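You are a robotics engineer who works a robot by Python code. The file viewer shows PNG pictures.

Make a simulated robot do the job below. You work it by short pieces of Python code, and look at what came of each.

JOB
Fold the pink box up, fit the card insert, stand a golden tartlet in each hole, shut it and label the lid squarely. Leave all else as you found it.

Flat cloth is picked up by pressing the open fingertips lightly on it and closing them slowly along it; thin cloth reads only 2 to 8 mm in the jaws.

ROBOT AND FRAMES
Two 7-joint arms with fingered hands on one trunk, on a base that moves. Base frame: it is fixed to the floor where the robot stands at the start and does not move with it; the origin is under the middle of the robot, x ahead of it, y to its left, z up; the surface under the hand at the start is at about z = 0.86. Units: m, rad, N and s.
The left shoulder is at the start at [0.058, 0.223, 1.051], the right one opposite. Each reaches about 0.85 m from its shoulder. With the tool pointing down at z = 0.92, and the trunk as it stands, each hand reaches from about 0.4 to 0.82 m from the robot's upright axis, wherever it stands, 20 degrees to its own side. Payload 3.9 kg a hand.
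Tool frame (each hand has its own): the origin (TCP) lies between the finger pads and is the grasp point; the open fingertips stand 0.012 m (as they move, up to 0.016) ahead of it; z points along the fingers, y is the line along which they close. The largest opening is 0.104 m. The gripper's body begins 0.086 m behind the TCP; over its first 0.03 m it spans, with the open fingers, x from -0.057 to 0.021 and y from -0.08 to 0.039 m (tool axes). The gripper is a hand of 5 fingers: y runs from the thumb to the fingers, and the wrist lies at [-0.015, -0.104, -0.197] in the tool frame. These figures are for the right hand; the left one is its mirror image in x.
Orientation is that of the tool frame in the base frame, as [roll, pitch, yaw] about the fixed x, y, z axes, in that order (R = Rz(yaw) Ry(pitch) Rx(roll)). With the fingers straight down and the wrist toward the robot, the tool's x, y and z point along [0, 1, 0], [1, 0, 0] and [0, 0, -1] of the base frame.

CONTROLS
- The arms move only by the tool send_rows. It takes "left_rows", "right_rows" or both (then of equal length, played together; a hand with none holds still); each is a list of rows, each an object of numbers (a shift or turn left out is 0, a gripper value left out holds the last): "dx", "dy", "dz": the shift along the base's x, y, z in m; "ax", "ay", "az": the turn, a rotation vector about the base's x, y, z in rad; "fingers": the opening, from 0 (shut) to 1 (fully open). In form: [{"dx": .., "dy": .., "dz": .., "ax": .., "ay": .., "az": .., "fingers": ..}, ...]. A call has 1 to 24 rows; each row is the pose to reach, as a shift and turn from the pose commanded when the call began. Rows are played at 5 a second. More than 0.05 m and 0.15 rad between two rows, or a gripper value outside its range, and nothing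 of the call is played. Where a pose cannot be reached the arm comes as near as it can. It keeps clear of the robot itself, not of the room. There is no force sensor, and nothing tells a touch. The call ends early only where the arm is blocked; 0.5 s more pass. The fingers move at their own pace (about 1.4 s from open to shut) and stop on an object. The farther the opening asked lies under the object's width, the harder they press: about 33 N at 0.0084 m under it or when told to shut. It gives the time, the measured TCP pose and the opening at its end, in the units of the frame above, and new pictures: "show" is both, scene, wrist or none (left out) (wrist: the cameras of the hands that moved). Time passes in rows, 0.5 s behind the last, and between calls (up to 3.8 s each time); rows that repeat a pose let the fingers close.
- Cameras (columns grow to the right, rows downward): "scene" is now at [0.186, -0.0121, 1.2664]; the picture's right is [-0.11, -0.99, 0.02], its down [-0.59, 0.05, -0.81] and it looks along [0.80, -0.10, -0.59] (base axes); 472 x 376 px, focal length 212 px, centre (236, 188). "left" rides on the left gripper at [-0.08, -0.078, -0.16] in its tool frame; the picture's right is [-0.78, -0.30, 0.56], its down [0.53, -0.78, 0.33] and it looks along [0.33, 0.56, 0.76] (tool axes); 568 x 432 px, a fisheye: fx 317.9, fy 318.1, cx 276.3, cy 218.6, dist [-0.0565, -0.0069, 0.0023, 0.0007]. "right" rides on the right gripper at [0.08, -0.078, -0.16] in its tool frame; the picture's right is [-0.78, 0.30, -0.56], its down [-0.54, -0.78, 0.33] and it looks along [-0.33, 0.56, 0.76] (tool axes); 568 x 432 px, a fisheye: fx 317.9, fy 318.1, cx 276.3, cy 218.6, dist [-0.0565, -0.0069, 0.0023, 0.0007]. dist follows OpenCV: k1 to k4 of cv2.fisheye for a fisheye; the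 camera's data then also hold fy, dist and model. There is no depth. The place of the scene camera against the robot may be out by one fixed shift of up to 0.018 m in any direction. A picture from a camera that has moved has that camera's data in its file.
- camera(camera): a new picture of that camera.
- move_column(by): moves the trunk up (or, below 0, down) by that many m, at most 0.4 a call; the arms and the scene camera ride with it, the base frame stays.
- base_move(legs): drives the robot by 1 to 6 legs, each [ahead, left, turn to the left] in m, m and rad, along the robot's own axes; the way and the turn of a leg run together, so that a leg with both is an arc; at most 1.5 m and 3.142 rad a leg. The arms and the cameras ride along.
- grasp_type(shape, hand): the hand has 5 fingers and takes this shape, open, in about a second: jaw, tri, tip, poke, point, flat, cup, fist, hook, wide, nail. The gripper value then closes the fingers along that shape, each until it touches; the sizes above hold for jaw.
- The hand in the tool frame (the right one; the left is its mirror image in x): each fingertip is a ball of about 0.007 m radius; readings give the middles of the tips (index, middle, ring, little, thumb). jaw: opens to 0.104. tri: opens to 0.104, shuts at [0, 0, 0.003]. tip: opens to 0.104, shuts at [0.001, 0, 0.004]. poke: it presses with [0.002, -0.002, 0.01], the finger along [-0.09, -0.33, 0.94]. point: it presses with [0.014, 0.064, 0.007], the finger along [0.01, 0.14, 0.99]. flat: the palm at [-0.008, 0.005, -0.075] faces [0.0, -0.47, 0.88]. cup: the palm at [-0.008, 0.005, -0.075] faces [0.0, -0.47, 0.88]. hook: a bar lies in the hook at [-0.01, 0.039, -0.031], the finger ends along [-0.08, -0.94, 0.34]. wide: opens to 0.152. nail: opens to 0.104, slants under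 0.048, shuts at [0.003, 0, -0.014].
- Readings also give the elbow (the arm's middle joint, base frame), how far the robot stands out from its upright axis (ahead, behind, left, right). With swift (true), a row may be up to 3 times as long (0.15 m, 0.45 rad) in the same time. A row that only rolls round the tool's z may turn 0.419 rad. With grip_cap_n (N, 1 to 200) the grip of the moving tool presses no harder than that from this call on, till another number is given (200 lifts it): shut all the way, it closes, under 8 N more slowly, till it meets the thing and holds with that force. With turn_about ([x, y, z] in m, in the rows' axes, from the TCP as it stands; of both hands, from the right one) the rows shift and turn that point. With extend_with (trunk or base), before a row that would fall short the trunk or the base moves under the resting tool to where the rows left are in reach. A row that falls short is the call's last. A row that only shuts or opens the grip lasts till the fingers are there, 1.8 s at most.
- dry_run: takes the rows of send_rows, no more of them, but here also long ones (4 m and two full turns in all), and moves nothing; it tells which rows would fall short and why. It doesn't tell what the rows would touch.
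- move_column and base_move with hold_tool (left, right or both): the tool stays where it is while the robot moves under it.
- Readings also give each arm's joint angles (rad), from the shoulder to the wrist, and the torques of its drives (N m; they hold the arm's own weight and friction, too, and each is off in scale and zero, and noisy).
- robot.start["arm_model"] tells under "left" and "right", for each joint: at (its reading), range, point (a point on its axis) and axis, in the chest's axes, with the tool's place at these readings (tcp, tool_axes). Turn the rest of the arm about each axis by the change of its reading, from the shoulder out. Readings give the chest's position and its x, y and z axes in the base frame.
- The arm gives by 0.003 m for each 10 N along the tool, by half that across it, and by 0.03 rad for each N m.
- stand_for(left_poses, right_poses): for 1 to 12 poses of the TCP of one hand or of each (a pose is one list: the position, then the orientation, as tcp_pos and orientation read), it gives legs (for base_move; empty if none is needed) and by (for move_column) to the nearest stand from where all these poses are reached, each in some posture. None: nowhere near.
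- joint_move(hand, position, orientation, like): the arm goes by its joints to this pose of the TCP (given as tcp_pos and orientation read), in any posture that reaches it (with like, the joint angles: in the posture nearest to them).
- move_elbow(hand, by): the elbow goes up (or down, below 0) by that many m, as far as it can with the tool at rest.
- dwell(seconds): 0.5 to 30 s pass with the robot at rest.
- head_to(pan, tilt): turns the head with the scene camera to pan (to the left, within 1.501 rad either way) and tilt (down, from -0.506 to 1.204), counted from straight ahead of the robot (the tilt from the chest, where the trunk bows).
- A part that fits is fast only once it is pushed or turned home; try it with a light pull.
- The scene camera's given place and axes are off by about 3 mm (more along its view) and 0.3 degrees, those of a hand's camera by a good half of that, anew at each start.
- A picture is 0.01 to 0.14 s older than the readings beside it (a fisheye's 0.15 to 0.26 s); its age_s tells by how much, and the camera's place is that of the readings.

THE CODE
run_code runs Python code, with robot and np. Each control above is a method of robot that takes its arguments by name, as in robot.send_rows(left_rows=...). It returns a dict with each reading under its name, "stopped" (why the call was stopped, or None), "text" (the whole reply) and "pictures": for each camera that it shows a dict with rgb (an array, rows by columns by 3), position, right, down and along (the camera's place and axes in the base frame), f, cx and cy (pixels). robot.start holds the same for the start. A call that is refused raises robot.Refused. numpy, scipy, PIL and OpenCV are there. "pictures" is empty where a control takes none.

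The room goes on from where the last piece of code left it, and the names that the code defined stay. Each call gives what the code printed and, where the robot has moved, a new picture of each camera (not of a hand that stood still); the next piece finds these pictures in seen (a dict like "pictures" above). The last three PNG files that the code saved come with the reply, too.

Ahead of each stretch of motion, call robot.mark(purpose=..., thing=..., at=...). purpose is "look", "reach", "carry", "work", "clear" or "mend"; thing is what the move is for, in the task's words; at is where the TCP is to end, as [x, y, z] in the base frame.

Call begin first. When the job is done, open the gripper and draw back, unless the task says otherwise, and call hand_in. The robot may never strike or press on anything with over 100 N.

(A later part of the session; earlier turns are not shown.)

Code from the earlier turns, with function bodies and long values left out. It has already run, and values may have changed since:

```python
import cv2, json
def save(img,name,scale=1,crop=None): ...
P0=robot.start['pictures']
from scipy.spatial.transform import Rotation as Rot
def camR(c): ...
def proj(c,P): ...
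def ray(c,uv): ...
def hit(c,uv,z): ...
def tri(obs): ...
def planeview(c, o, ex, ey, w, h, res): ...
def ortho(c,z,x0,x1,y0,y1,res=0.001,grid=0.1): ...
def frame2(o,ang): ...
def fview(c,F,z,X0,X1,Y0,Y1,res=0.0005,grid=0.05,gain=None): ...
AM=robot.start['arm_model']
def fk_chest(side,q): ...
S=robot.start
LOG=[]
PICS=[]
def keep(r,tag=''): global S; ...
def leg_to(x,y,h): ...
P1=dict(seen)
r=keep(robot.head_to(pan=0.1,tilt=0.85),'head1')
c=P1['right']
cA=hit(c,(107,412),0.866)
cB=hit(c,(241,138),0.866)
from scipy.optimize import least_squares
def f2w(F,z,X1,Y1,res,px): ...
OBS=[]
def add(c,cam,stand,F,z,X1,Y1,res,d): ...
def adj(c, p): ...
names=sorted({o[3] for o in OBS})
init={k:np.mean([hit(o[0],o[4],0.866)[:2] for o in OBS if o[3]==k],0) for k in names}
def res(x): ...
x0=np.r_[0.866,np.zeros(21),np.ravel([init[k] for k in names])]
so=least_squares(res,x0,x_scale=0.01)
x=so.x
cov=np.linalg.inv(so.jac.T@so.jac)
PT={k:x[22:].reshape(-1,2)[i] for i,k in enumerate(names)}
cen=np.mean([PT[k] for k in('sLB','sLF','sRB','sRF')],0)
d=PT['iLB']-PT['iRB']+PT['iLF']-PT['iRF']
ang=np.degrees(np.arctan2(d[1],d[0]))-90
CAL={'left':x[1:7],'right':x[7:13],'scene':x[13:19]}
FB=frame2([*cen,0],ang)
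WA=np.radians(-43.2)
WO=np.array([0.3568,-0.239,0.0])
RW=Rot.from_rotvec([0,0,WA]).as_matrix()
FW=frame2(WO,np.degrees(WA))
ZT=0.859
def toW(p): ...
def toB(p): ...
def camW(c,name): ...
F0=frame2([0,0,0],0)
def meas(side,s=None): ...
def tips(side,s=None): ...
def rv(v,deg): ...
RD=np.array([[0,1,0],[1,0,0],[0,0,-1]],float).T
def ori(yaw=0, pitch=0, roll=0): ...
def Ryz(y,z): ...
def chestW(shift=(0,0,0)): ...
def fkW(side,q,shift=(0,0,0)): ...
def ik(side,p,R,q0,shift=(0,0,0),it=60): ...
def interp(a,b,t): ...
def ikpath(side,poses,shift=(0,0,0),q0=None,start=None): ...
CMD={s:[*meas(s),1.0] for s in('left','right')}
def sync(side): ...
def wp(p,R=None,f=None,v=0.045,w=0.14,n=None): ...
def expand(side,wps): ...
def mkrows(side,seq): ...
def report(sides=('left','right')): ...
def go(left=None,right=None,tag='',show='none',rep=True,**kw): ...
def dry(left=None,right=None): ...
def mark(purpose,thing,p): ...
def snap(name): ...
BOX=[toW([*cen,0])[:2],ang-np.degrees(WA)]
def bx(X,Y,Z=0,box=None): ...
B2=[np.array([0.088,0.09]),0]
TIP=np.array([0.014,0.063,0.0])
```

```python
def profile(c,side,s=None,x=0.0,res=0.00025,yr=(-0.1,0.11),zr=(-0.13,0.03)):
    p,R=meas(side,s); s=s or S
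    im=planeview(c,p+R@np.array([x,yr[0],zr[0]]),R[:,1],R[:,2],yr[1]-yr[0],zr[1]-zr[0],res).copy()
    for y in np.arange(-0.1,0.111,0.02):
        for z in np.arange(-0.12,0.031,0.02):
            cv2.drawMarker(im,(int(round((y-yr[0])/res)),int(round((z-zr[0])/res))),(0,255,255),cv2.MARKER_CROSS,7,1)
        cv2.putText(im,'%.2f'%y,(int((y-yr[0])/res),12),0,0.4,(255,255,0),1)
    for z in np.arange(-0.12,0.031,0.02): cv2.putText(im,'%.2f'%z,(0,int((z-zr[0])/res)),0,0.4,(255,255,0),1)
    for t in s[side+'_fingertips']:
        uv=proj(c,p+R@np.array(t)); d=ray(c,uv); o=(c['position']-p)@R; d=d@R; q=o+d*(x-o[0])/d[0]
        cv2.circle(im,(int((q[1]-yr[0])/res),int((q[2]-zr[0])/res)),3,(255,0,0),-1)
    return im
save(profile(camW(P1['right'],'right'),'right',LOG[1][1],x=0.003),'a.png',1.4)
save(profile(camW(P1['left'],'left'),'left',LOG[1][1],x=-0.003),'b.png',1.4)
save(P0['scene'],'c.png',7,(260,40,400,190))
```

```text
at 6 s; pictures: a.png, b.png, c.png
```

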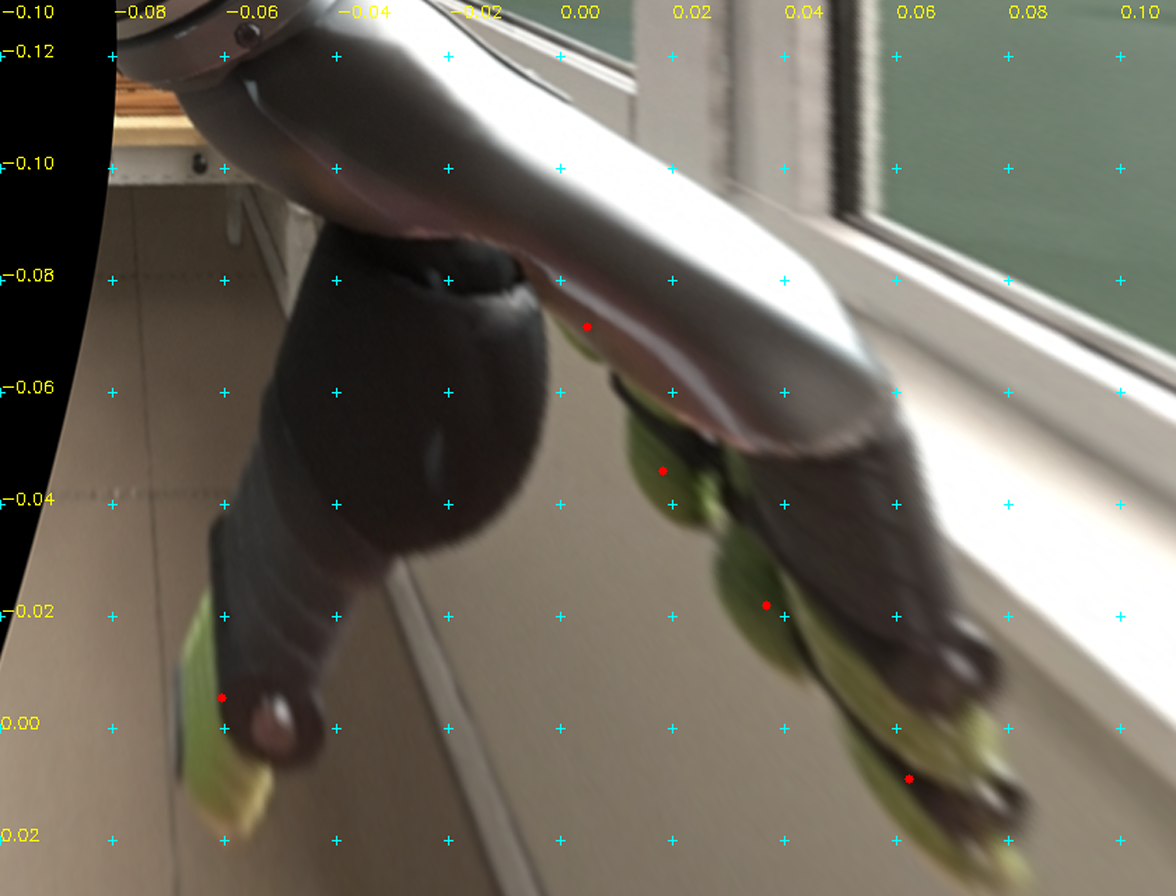

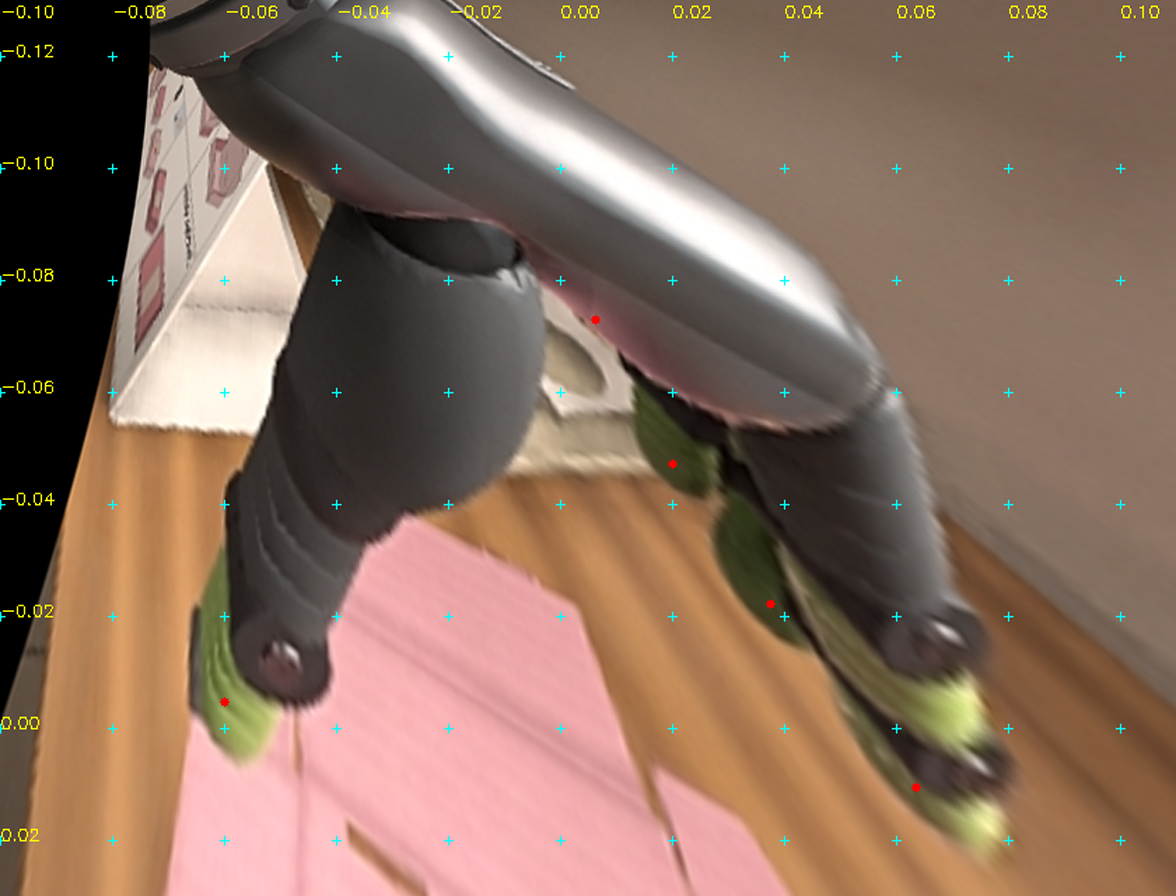

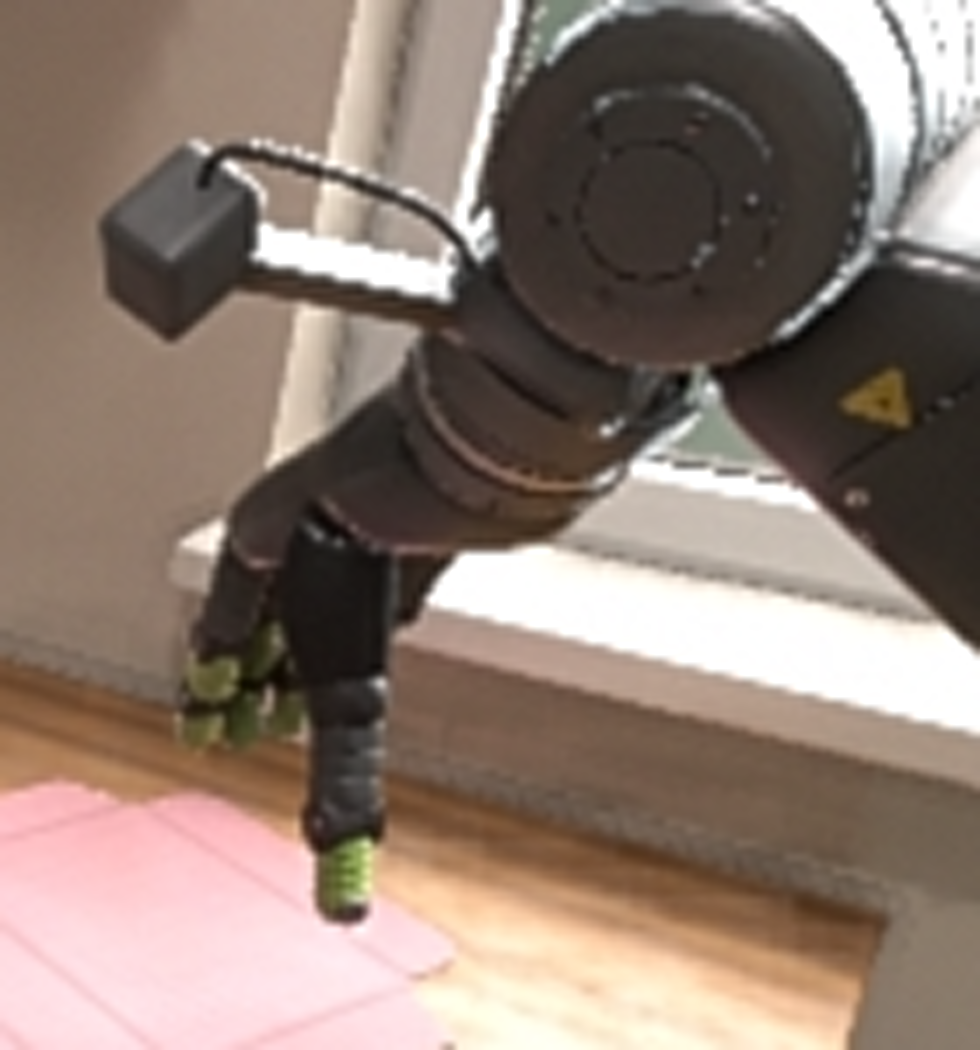

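```python
HY=-75
pL=bx(-0.012,0.05,0.0095); RL=ori(HY+BOX[1])
mark('reach','pink box',pL)
go(left=[wp(pL+[0,0,0.05],RL,0.7,v=0.04,w=0.14),wp(pL+[0,0,0.008],v=0.022),wp(pL,v=0.004)],tag='Ldown')
print(S['left_fingertips'],S['left_joint torques'])
```

```text
Ldown rows 17 t 10.1
left tcp [0.1732 0.4418 0.8737] meas-cmd mm [ 1.7 -0.5  5.2] rot deg [-0.5 -0.2  0.2] w 0.0719 q [1.136, 0.405, -0.698, 0.593, 1.436, -1.648, -1.693] elbow [-0.1   0.53  1.09]
   tips [[0.1603, 0.3995, 0.8703], [0.1779, 0.3974, 0.8715], [0.1931, 0.3946, 0.8738], [0.2091, 0.3893, 0.8877], [0.1805, 0.4871, 0.8699]]
[[-0.0065, 0.0437, 0.0037], [0.0113, 0.0432, 0.0026], [0.0267, 0.0437, 0.0003], [0.0434, 0.0467, -0.0135], [0.0004, -0.0459, 0.0035]] [11.36, 1.79, 0.69, 1.6, -0.54, 0.45, -0.22]
at 10 s; pictures: scene, left
```

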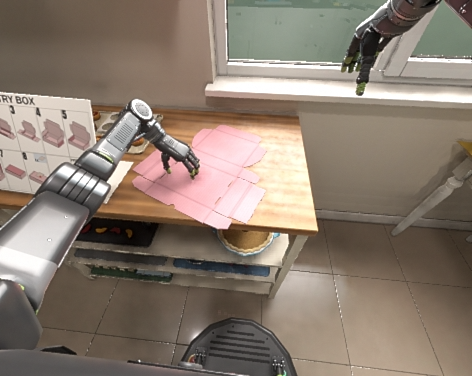

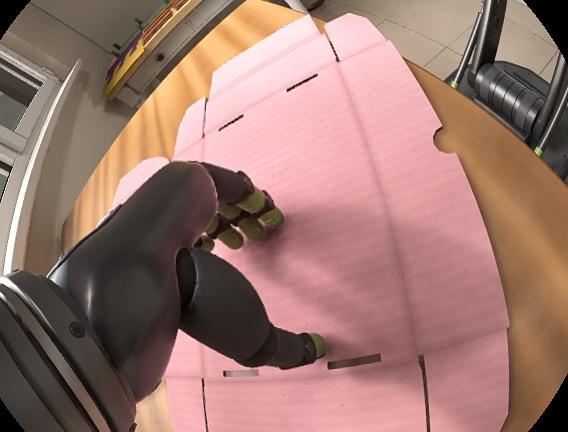

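```python
cL=seen['left']; cS=seen['scene']
im=cL['rgb'].astype(float)
def blob(im,c,rx,ry,thr):
    x0,y0=c[0]-rx,c[1]-ry; sub=im[y0:c[1]+ry,x0:c[0]+rx]; g=sub[...,2]+sub[...,0]*0.3
    bg=np.median(g); w=np.clip((bg-g)/bg/thr,0,1); w[w<0.4]=0
    yy,xx=np.mgrid[:w.shape[0],:w.shape[1]]; return np.array([x0+(w*xx).sum()/w.sum(),y0+(w*yy).sum()/w.sum()])
new={'sRB':blob(im,(231,123),17,12,0.25),'sRF':blob(im,(302,83),20,12,0.25),'sLF':np.array([354.3,361.0]),'sLB':np.array([241.0,373.3])}
print(new)
for k,v in new.items(): print(k,proj(adj(cL,CAL['left']),np.r_[PT[k],0.8594]),v)
save(cL,'a.png',5,(200,170,420,390)); save(P1['right'],'b.png',5,(150,170,370,390))
ZT=0.8615
B2=[np.array([0.088,0.09]),0]
pL2=bx(-0.012,0.05,0,B2); pL2[2]=0.870
mark('carry','pink box',pL2)
mid=(CMD['left'][0]+pL2)/2; mid[2]=0.870; mid[0]+=0.015
go(left=[wp(mid,ori(HY+BOX[1]/2),v=0.025),wp(pL2,ori(HY),v=0.025)],tag='drag1')
```

```text
{'sRB': array([230.9113, 122.0996]), 'sRF': array([301.6255,  82.1989]), 'sLF': array([354.3, 361. ]), 'sLB': array([241. , 373.3])}
sRB [234.9109 127.3826] [230.9113 122.0996]
sRF [307.3992  87.0129] [301.6255  82.1989]
sLF [361.8088 373.1877] [354.3 361. ]
sLB [246.8704 382.909 ] [241.  373.3]
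drag1 rows 14 t 13.5
left tcp [0.0762 0.1392 0.8732] meas-cmd mm [ 0.2 -0.8  3.2] rot deg [ 0.5 -0.2 -0.3] w 0.075 q [0.841, 0.188, -0.878, 1.471, 1.002, -1.29, -0.435] elbow [-0.13  0.46  1.  ]
   tips [[0.0821, 0.0961, 0.8687], [0.0977, 0.0999, 0.8687], [0.1131, 0.1037, 0.8727], [0.1299, 0.1049, 0.8866], [0.0657, 0.1868, 0.8716]]
at 13 s; pictures: scene, left, a.png, b.png
```

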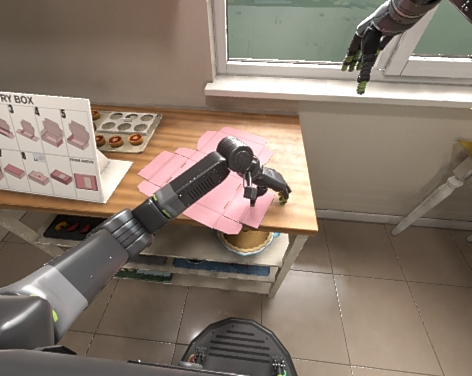

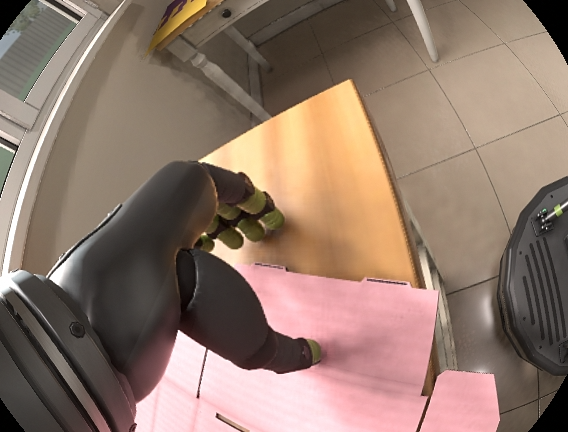

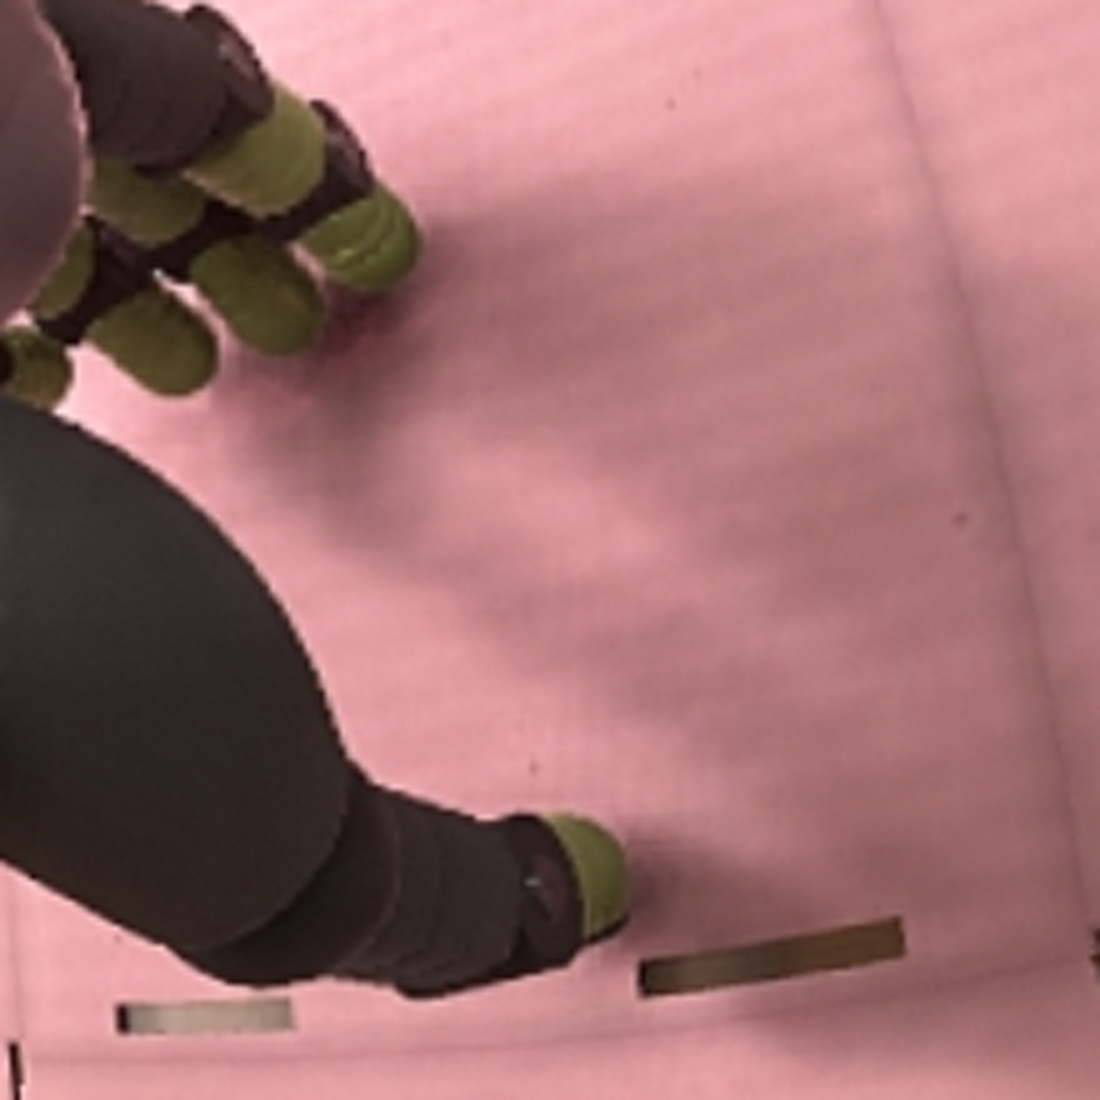

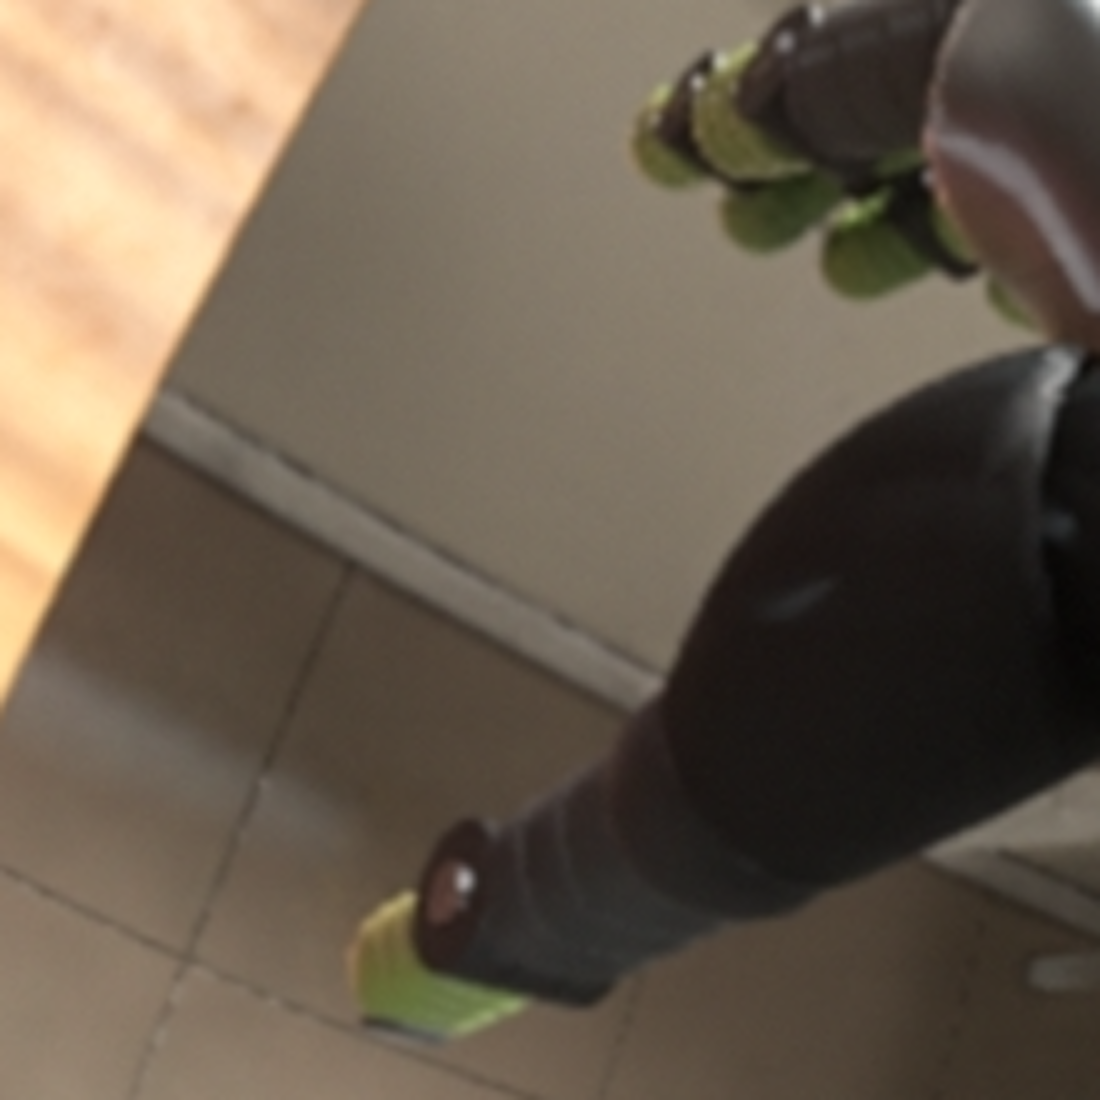

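```python
cL2=seen['left']; cS2=seen['scene']
for k,v in new.items(): OBS.append((cL,'left',1,k,v))
# fingertip balls seen by the hand cameras (centres picked from the enlarged pictures)
sLd=[l for l in LOG if l[0]=='Ldown'][-1][1]; s1=LOG[1][1]
def tipB(s,side,i): return np.array(s[side+'_tcp_pos'])+Rot.from_euler('xyz',s[side+'_orientation']).apply(s[side+'_fingertips'][i])
px=lambda o,a,b:np.array([o[0]+(a-2)/5,o[1]+(b-2)/5])
TOBS=[(cL,'left',tipB(sLd,'left',0),px((200,170),368,240)),(cL,'left',tipB(sLd,'left',1),px((200,170),277,304)),(cL,'left',tipB(sLd,'left',2),px((200,170),170,346)),(cL,'left',tipB(sLd,'left',4),px((200,170),570,875)),
      (P1['right'],'right',tipB(s1,'right',0),px((150,170),678,138)),(P1['right'],'right',tipB(s1,'right',1),px((150,170),766,205)),(P1['right'],'right',tipB(s1,'right',2),px((150,170),866,252)),(P1['right'],'right',tipB(s1,'right',4),px((150,170),408,965))]
for c,n,p,uv in TOBS: print(n,proj(c,p),uv)
def res2(x):
    cp={'left':x[1:7],'right':x[7:13]}
    out=list(res(x))
    for c,n,p,uv in TOBS: out+=list((proj(adj(c,cp[n]),p)-uv)/1.2)
    out.append((x[0]-0.8635)/0.001)
    return np.array(out)
so=least_squares(res2,x,x_scale=0.01,loss='soft_l1'); x=so.x
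print('z',x[0],'rms',np.sqrt(np.mean(so.fun**2))); print(x[1:7],x[7:13],x[13:19],x[19:22],sep='\n')
CAL={'left':x[1:7],'right':x[7:13],'scene':x[13:19]}
PT={k:x[22:].reshape(-1,2)[i] for i,k in enumerate(names)}
print({k:toW([*v,0])[:2] for k,v in PT.items()})
save(fview(camW(cS2,'scene'),F0,0.8635,-0.1,0.6,-0.05,0.7,res=0.0007,grid=0.1),'a.png')
save(fview(camW(cL2,'left'),F0,0.8635,-0.06,0.25,-0.03,0.35,res=0.0003,grid=0.05),'b.png')
save(cL2,'c.png',6,(210,230,450,410))
```

```text
left [273.0335 217.2274] [273.2 217.6]
left [252.669 230.905] [255.  230.4]
left [234.4558 240.5394] [233.6 238.8]
left [309.4914 345.2858] [313.6 344.6]
right [285.5036 204.7021] [285.2 197.2]
right [303.7933 215.9544] [302.8 210.6]
right [323.73  226.599] [322.8 220. ]
right [236.7911 368.3645] [231.2 362.6]
z 0.862652076565293 rms 1.171887881778925
[-0.0011  0.0004  0.0014 -0.0011  0.0016 -0.0059]
[-0.0001  0.005   0.0003  0.0001 -0.0035 -0.0008]
[-0.0105  0.0016 -0.0058  0.0096 -0.0103  0.0019]
[-0.0007 -0.0009  0.0017]
{'cA': array([-0.0005, -0.0023]), 'cB': array([ 0.6052, -0.0048]), 'dL': array([0.46  , 0.4233]), 'dR': array([0.3364, 0.1442]), 'iLB': array([0.3183, 0.5702]), 'iLF': array([0.1862, 0.6273]), 'iRB': array([0.1329, 0.147 ]), 'iRF': array([0.0019, 0.2035]), 'notch': array([0.0489, 0.4351]), 'sLB': array([0.2419, 0.4747]), 'sLF': array([0.1663, 0.5072]), 'sRB': array([0.1517, 0.2667]), 'sRF': array([0.0766, 0.2998])}
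at 13 s; pictures: a.png, b.png, c.png
```

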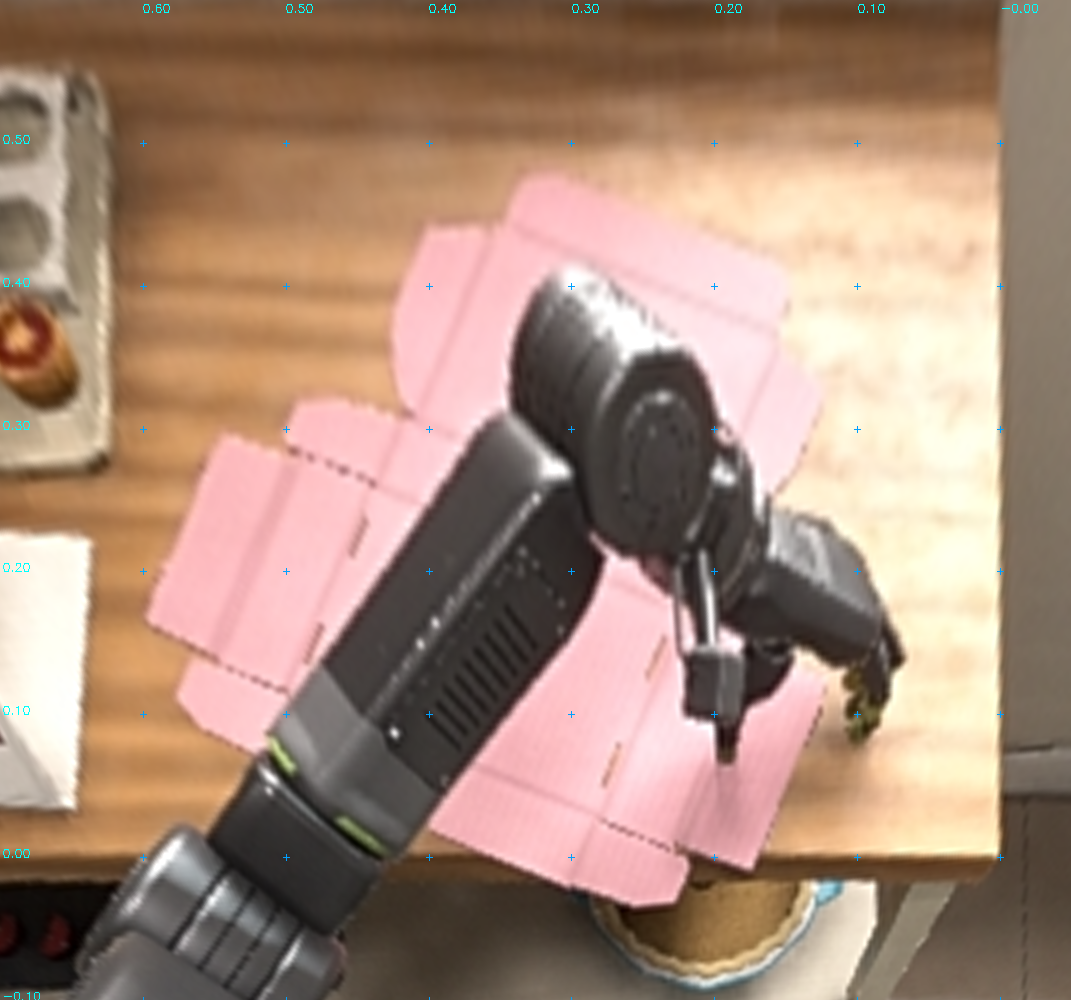

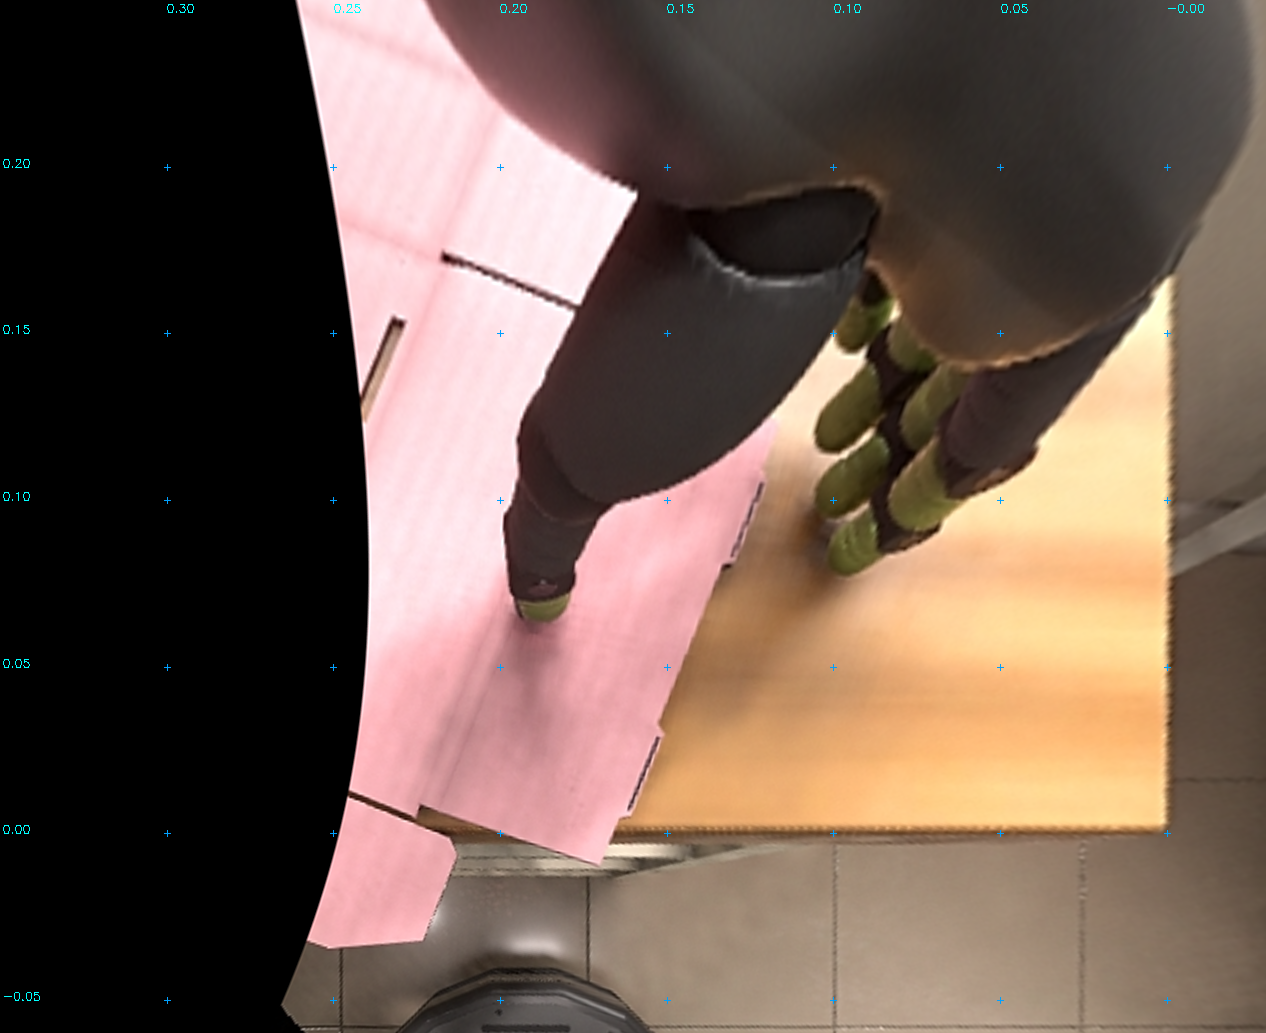

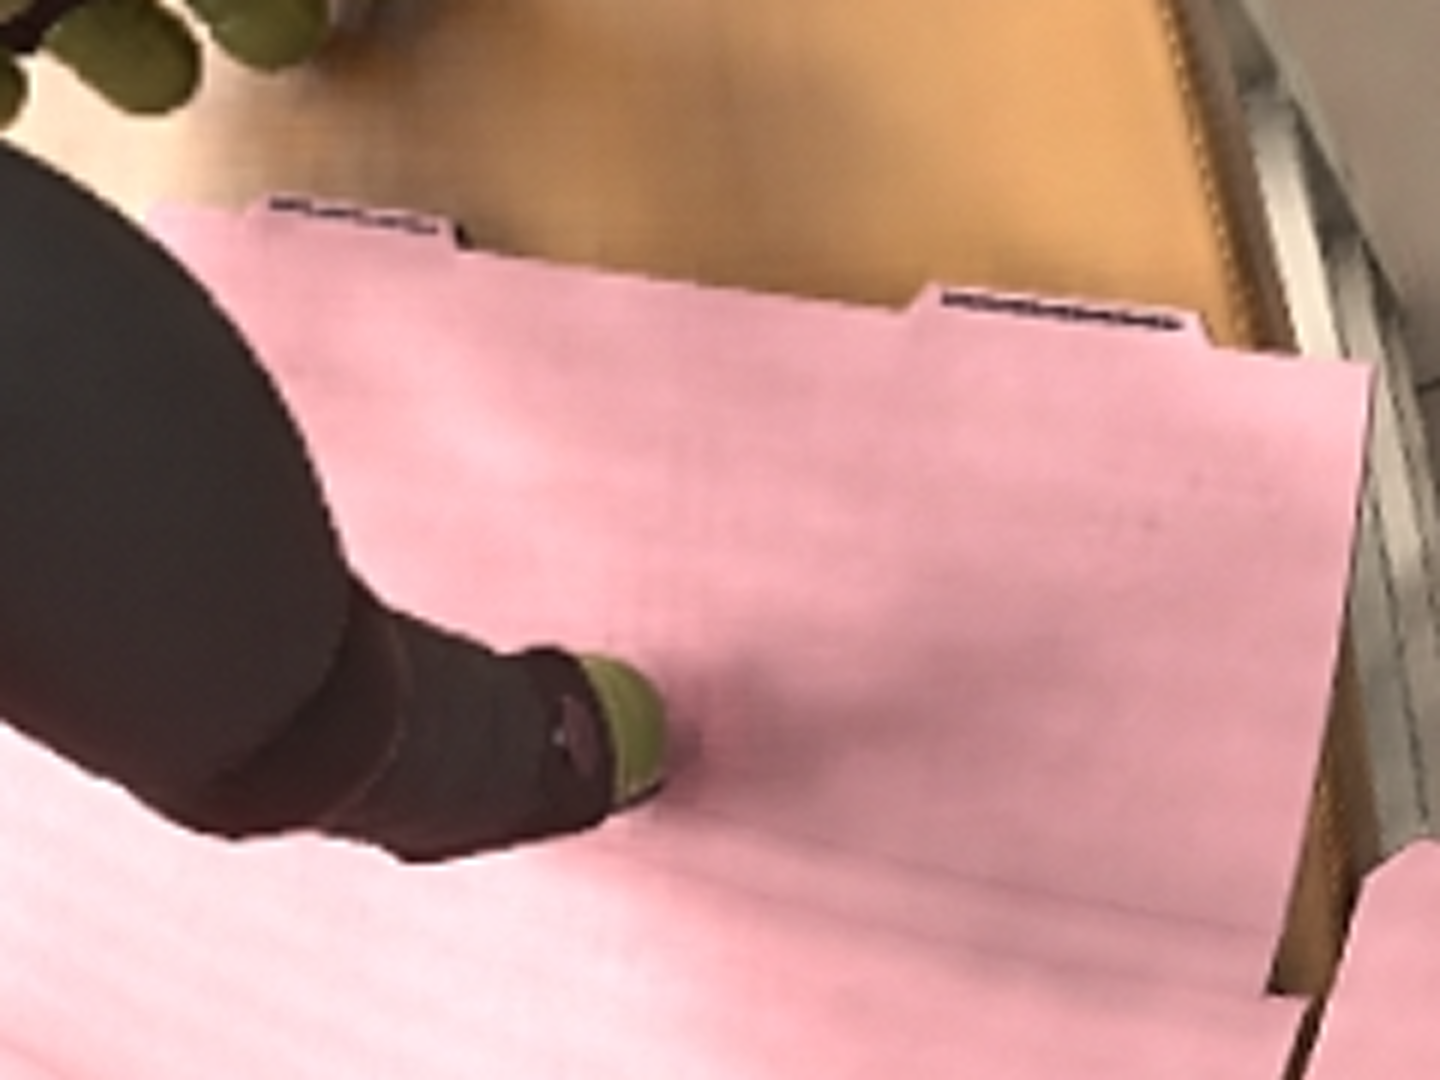

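```python
ZT=0.8612; TH=0.002
DEF=dict(F=0,B=0,L=0,T=0,DL=0,DR=0,FL=0,FR=0,BL=0,BR=0,SL=0,SL1=0,SL2=0,SR=0,SR1=0,SR2=0)
HX,HYs,HE,HW=0.0782,0.1198,0.117,0.0535
def child(fr,o,du,dv,ang):
    # fr=(origin,u,v,n); hinge at local o, outward du, along dv (local 2-vectors); folds toward n
    O,u,v,n=fr; O2=O+o[0]*u+o[1]*v; U=du[0]*u+du[1]*v; V=dv[0]*u+dv[1]*v; a=np.radians(ang)
    return (O2,U*np.cos(a)+n*np.sin(a),V,n*np.cos(a)-U*np.sin(a))
def boxmodel(box,A,Z=None):
    A={**DEF,**A}; R=rv([0,0,1],box[1]); fr={}; poly={}
    fr['base']=(np.r_[box[0],(Z or ZT)+TH/2],R[:,0],R[:,1],R[:,2]); poly['base']=[(-HX,-HYs),(HX,-HYs),(HX,HYs),(-HX,HYs)]
    for nm,sx in(('F',-1),('B',1)):
        fr[nm]=child(fr['base'],(sx*HX,0),(sx,0),(0,1),A[nm]); poly[nm]=[(0,-HE),(HW,-HE),(HW,HE),(0,HE)]
        for e,sy in(('L',1),('R',-1)):
            fr[nm+e]=child(fr[nm],(0,sy*HE),(0,sy),(1,0),A[nm+e]); poly[nm+e]=[(0,0.003),(0.07,0.0035),(0.0747,0.006),(0.0747,0.035),(0.05,0.048),(0,0.051)]
    fr['L']=child(fr['B'],(HW,0),(1,0),(0,1),A['L']); poly['L']=[(0,-0.1082),(0.152,-0.1082),(0.152,0.1082),(0,0.1082)]
    fr['T']=child(fr['L'],(0.152,0),(1,0),(0,1),A['T']); poly['T']=[(0,-0.1045),(0.03,-0.1045),(0.042,-0.098),(0.047,-0.085),(0.047,0.085),(0.042,0.098),(0.03,0.1045),(0,0.1045)]
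    for e,sy in(('L',1),('R',-1)):
        fr['D'+e]=child(fr['L'],(0,sy*0.1082),(0,sy),(1,0),A['D'+e]); poly['D'+e]=[(0,0.001),(0.015,0.008),(0.024,0.02),(0.038,0.045),(0.0463,0.068),(0.0463,0.13),(0.002,0.145)]
        s='S'+e
        fr[s]=child(fr['base'],(0,sy*HYs),(0,sy),(1,0),A[s]); poly[s]=[(0,-0.079),(0.0543,-0.079),(0.0543,0.079),(0,0.079)]
        fr[s+'1']=child(fr[s],(0.0543,0),(1,0),(0,1),A[s+'1']); poly[s+'1']=[(0,-0.075),(0.0063,-0.075),(0.0063,0.075),(0,0.075)]
        fr[s+'2']=child(fr[s+'1'],(0.0063,0),(1,0),(0,1),A[s+'2'])
        poly[s+'2']=[(0,-0.074),(0.0515,-0.072),(0.0515,-0.056),(0.0545,-0.054),(0.0545,-0.029),(0.0515,-0.027),(0.0515,0.027),(0.0545,0.029),(0.0545,0.054),(0.0515,0.056),(0.0515,0.072),(0,0.074)]
    P={k:np.array([fr[k][0]+a*fr[k][1]+b*fr[k][2] for a,b in poly[k]]) for k in fr}
    for i,(sx,sy) in enumerate(((1,1),(1,-1),(-1,1),(-1,-1))):
        P['slot%d'%i]=np.array([fr['base'][0]+(sx*0.0417+a)*R[:,0]+(sy*0.1138+b)*R[:,1]+[0,0,TH/2] for a,b in((-.016,-.0022),(.016,-.0022),(.016,.0022),(-.016,.0022))])
    return P,fr
def overlay(c,box,A,scale=2.5,crop=None,only=None,extra=None,Z=None):
    H,W_=c['rgb'].shape[:2]; crop=crop or (0,0,W_,H)
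    im=cv2.resize(np.ascontiguousarray(c['rgb'][crop[1]:crop[3],crop[0]:crop[2]]),None,fx=scale,fy=scale,interpolation=cv2.INTER_CUBIC)
    P,_=boxmodel(box,A,Z)
    P={k:v for k,v in P.items() if not only or k in only}; P.update(extra or {})
    for k,p in P.items():
        pts=np.vstack([np.linspace(p[i],p[(i+1)%len(p)],8) for i in range(len(p))])
        uv=(proj(c,pts)-crop[:2]+0.5)*scale-0.5
        if np.abs(uv).max()<2e4: cv2.polylines(im,[np.round(uv*16).astype(np.int32)],True,(0,90,255),1,cv2.LINE_AA,4)
    return im
BOX=[np.array([0.146,0.361]),-22.5]; ANG=dict(DEF)
save(overlay(camW(cS2,'scene'),BOX,ANG,6,(120,110,330,250)),'a.png'); save(overlay(camW(cL2,'left'),BOX,ANG),'b.png')
def ikms(side,p,R,shift=(0,0,0),N=30,seed=0):
    rg=np.random.default_rng(seed); lim=np.array(AM[side]['range']); out=[]
    for i in range(N):
        q0=np.array([0.8,0.5,-0.7,1.4,0,0,0])+rg.uniform(-1,1,7)*[0.6,0.4,0.6,0.5,2.6,1.8,2.8]
        q,e,m,pts=ik(side,p,R,q0,shift)
        if e<1e-3: out.append((m,q,pts))
    for sg in(1,-1):
        o=sorted([k for k in out if np.sign(k[1][5])==sg],key=lambda k:-k[0])
        if o: print('  margin %.2f'%o[0][0],o[0][1].round(2),'elbow',o[0][2][3].round(2),'wrist',o[0][2][5].round(2))
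    return out
THUMB=np.array([0,-0.0595,0.002])
pE=bx(-0.111,-0.166,0.002); print(pE)
tests={'ear':(pE,ori(42,88)),'ear end':(bx(-0.111,-0.166,0.002,B2),ori(64.5,88))}
R=ori(25,60); tests['F0']=(bx(-0.118,-0.08,-0.01,B2)-R@THUMB,R); tests['F1']=(bx(-0.07,-0.08,0.04,B2)-R@THUMB,R)
R=Ryz([0.77,-0.28,-0.57],[0.25,0.97,0]); tests['Bthumb']=(bx(0.15,-0.103,-0.01,B2)-R@THUMB,R)
R=Ryz([0,0,-1],[0.1,1,-0.1]); tests['Bpalmup']=(bx(0.19,-0.103,-0.01,B2)-R@[0,0.059,0.004],R)
R=ori(90,60); tests['S0']=(bx(0,-0.22,-0.01,B2)-R@THUMB,R)
tests['Spinch']=(bx(0,-0.117,0.03,B2),ori(90,0))
for k,(p,R) in tests.items(): print(k); ikms('right',p,R,N=16)
```

```text
[-0.0201  0.2501  0.8632]
ear
  margin 0.75 [ 0.51  0.39 -1.61  1.38  1.05  1.26 -0.52] elbow [-0.24 -0.14  0.93] wrist [-0.16  0.1   0.77]
  margin 0.29 [ 0.38  0.38 -1.4   1.38 -2.28 -1.15  2.71] elbow [-0.27 -0.13  0.92] wrist [-0.16  0.1   0.77]
ear end
  margin 0.35 [ 0.13  0.67 -0.44  0.98 -0.05  1.66  0.88] elbow [-0.34 -0.23  0.95] wrist [-0.1  -0.26  0.77]
  margin 0.26 [ 0.51  0.88 -1.39  0.98 -2.57 -1.75 -2.61] elbow [-0.28 -0.27  1.01] wrist [-0.1  -0.26  0.77]
F0
  margin 0.42 [ 0.64  1.14 -1.65  2.09  1.66  1.01 -0.82] elbow [-0.29 -0.32  1.08] wrist [-0.2  -0.09  0.91]
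  margin 0.42 [-0.43  0.39 -0.07  2.09  2.35 -0.21 -2.02] elbow [-0.5  -0.15  0.92] wrist [-0.2  -0.09  0.91]
F1
  margin 0.38 [ 0.79  1.16 -1.58  2.13  1.84  0.87 -0.87] elbow [-0.28 -0.32  1.1 ] wrist [-0.15 -0.09  0.96]
  margin 0.38 [-0.22  0.56 -0.18  2.13  0.58 -0.04 -0.08] elbow [-0.43 -0.2   0.93] wrist [-0.15 -0.09  0.96]
Bthumb
Bpalmup
S0
Spinch
  margin 0.83 [ 1.46  0.85 -1.74  1.39 -0.97  1.02  1.85] elbow [-0.16 -0.27  1.17] wrist [ 0.1  -0.13  1.09]
  margin 0.87 [ 1.27  0.85 -1.45  1.39  2.   -1.14 -1.22] elbow [-0.16 -0.27  1.14] wrist [ 0.1  -0.13  1.09]
at 13 s; pictures: a.png, b.png
```

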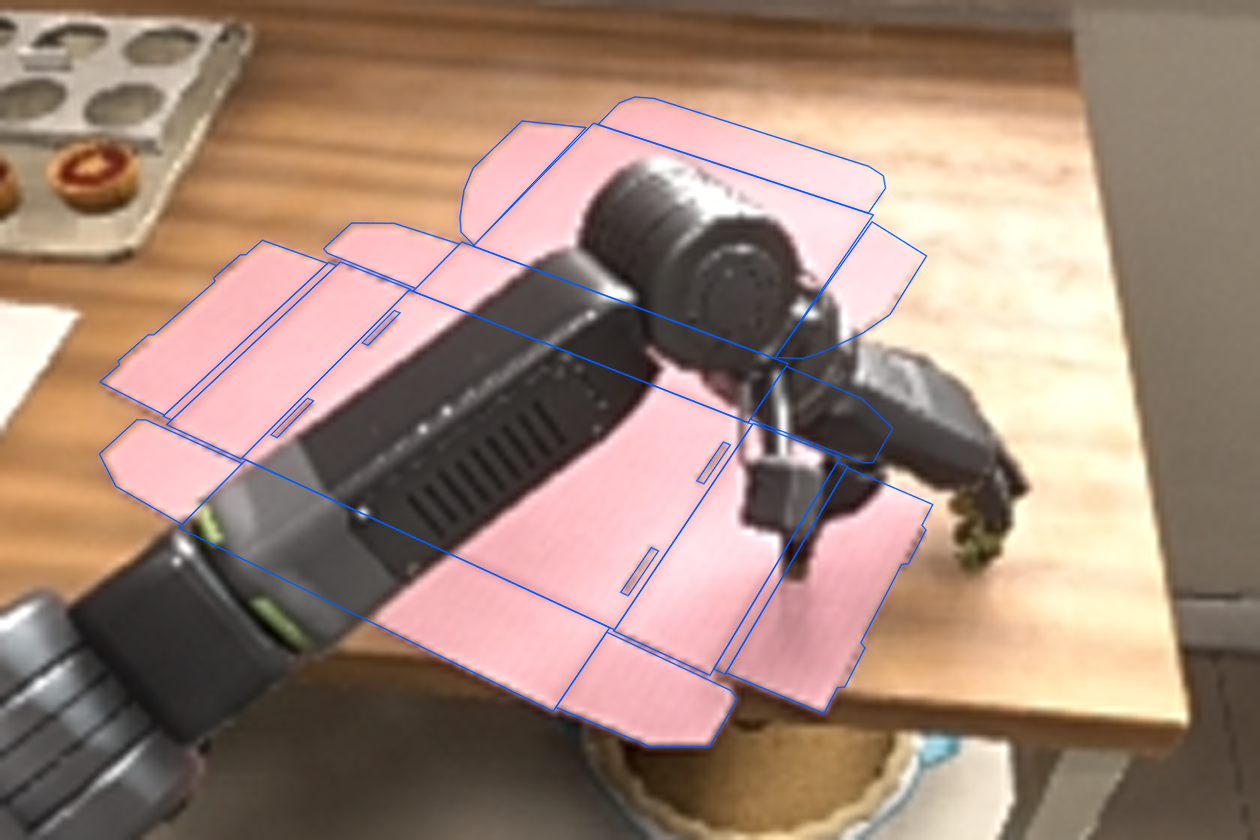

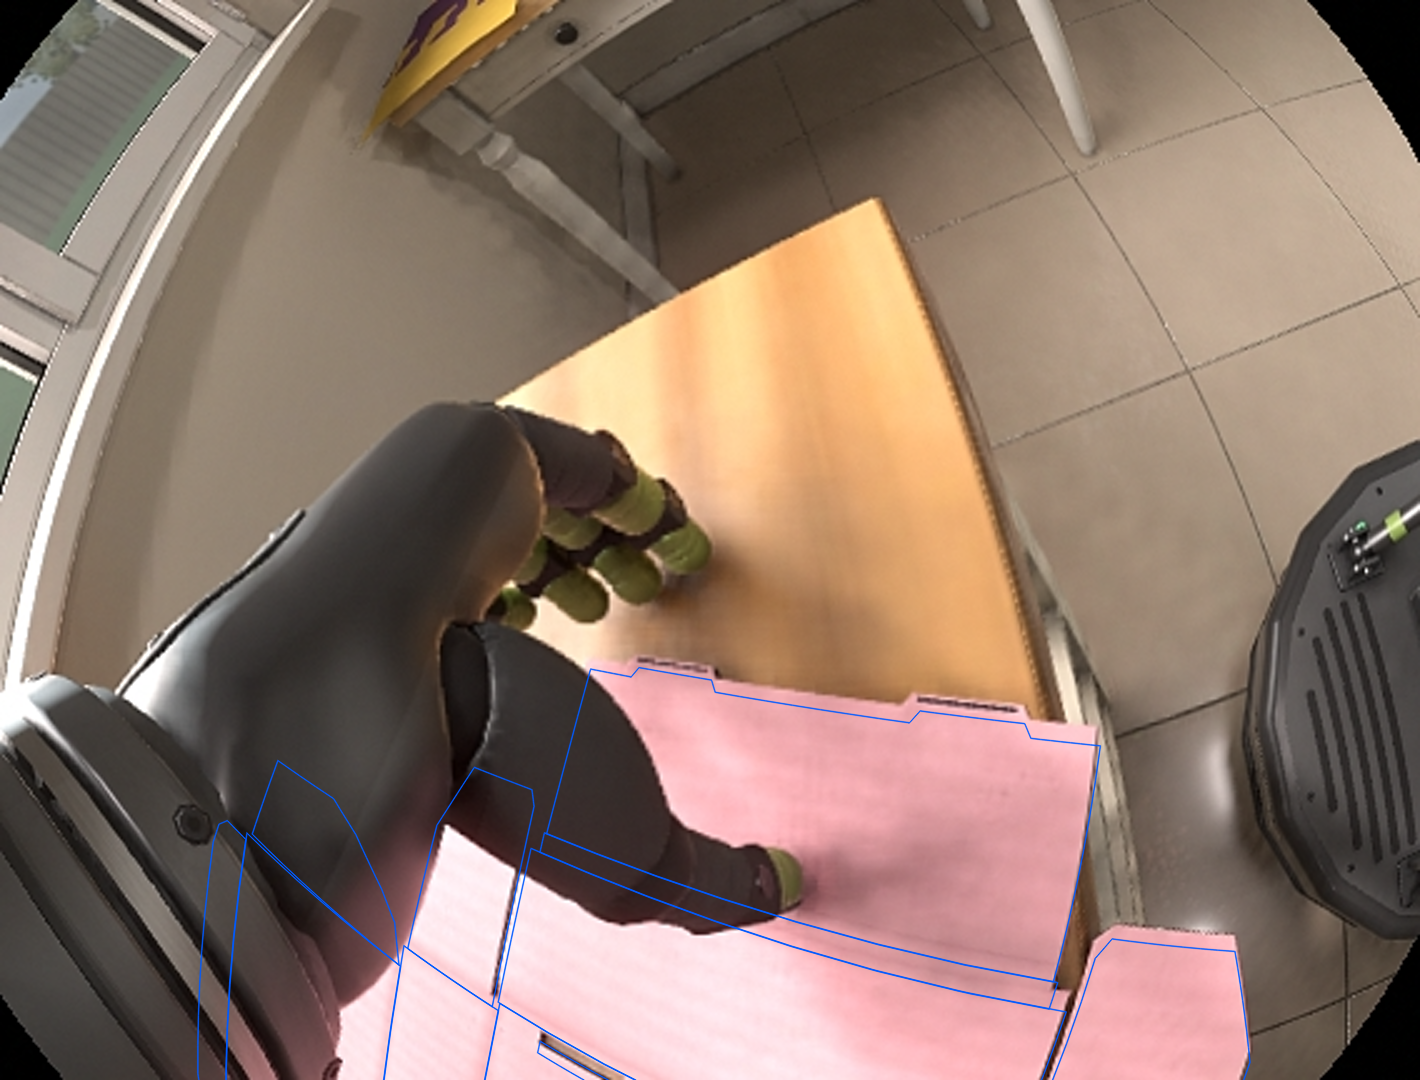

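```python
BOX=[np.array([0.1465,0.3595]),-22.3]
mark('mend','pink box',CMD['left'][0]+[0,0,0.11])
go(left=[wp(CMD['left'][0]+[0,0.0,0.03],v=0.03),wp(CMD['left'][0]+[0,0.06,0.13],v=0.04)],tag='Lup',rep=False)
def rideshift(r0,r1):
    # the commanded poses ride with the robot: take them anew from the readings
    for s in('left','right'): sync(s)
r=keep(robot.move_column(by=-0.08),'col2'); rideshift(0,0); report(); print(chestW()[0],S['trunk travel left (down, up)'],S['chest axes'])
def handpts(side):
    m=1 if side=='right' else -1
    P=np.array([[0.006,0.059,0.004],[-0.028,0.06,0],[-0.043,0.057,-0.019],[0,-0.06,0.002],[0.01,0.05,-0.07],[-0.05,0.045,-0.07],[0,-0.04,-0.08],[-0.015,-0.06,-0.13],[-0.015,-0.104,-0.197],[0.08,-0.078,-0.16]])
    return P*[m,1,1]
def jsim(side,q1,n=9):
    q0=np.array(S[side+'_joint angles']); o='left' if side=='right' else 'right'; po,Ro=meas(o); O=po+handpts(o)@Ro.T
    for t in np.linspace(0,1,n):
        p,R,pts,_=fkW(side,q0+(q1-q0)*t); H=p+handpts(side)@R.T
        over=H[(H[:,0]>-0.02)&(H[:,1]>-0.02)]
        print('%.2f'%t,p.round(2),'min z over counter',over[:,2].min().round(3) if len(over) else None,'to other hand %.2f'%np.linalg.norm(H[:,None]-O[None],axis=2).min())
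Rpre=ori(42,80); ppre=np.array([-0.10,0.06,0.89])
q1,e,m,pts=ik('right',ppre,Rpre,[0.3,0.5,-1.2,1.4,1.05,1.26,-0.5]); print(q1,e,m,pts[3],pts[5]); jsim('right',q1)
```

```text
left tcp [0.074  0.2014 0.9216] meas-cmd mm [0. 0. 0.] rot deg [0. 0. 0.] w 0.074 q [1.052, 0.342, -0.75, 1.74, 1.199, -1.541, -0.272] elbow [-0.1   0.51  0.96]
   tips [[0.0802, 0.1583, 0.9176], [0.0957, 0.1621, 0.9175], [0.1111, 0.166, 0.9214], [0.1276, 0.1677, 0.9352], [0.0615, 0.2437, 0.9179]]
right tcp [ 0.194  -0.0076  1.1213] meas-cmd mm [0. 0. 0.] rot deg [0. 0. 0.] w 0.1036 q [1.862, 0.654, -1.262, 1.47, -1.911, 1.569, -2.381] elbow [-0.1  -0.22  1.19]
   tips [[0.2509, -0.0018, 1.1181], [0.2529, -0.0191, 1.1173], [0.253, -0.0362, 1.1207], [0.2507, -0.0513, 1.14], [0.1346, -0.0079, 1.1202]]
[-0.402   0.1915  1.1272] [-0.242, 0.149] [[0.7251, -0.6837, -0.0823], [0.686, 0.7276, 0.0006], [0.0595, -0.0568, 0.9966]]
[ 0.2049  1.1913 -1.2861  2.1683  0.9401  1.0937 -0.4763] 1.602759716916681e-06 0.3449480608512414 [-0.3429 -0.3287  0.9867] [-0.2477 -0.0933  0.8214]
0.00 [ 0.19 -0.01  1.12] min z over counter 1.119 to other hand 0.21
0.12 [0.12 0.05 1.02] min z over counter 0.982 to other hand 0.11
0.25 [0.03 0.09 0.96] min z over counter 0.904 to other hand 0.04
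0.38 [-0.05  0.12  0.96] min z over counter 0.904 to other hand 0.09
0.50 [-0.09  0.13  0.97] min z over counter 0.939 to other hand 0.12
0.62 [-0.11  0.12  0.99] min z over counter 0.856 to other hand 0.14
0.75 [-0.1   0.11  0.98] min z over counter None to other hand 0.14
0.88 [-0.09  0.08  0.95] min z over counter None to other hand 0.16
1.00 [-0.1   0.06  0.89] min z over counter None to other hand 0.19
at 17 s; pictures: scene, right, left
```

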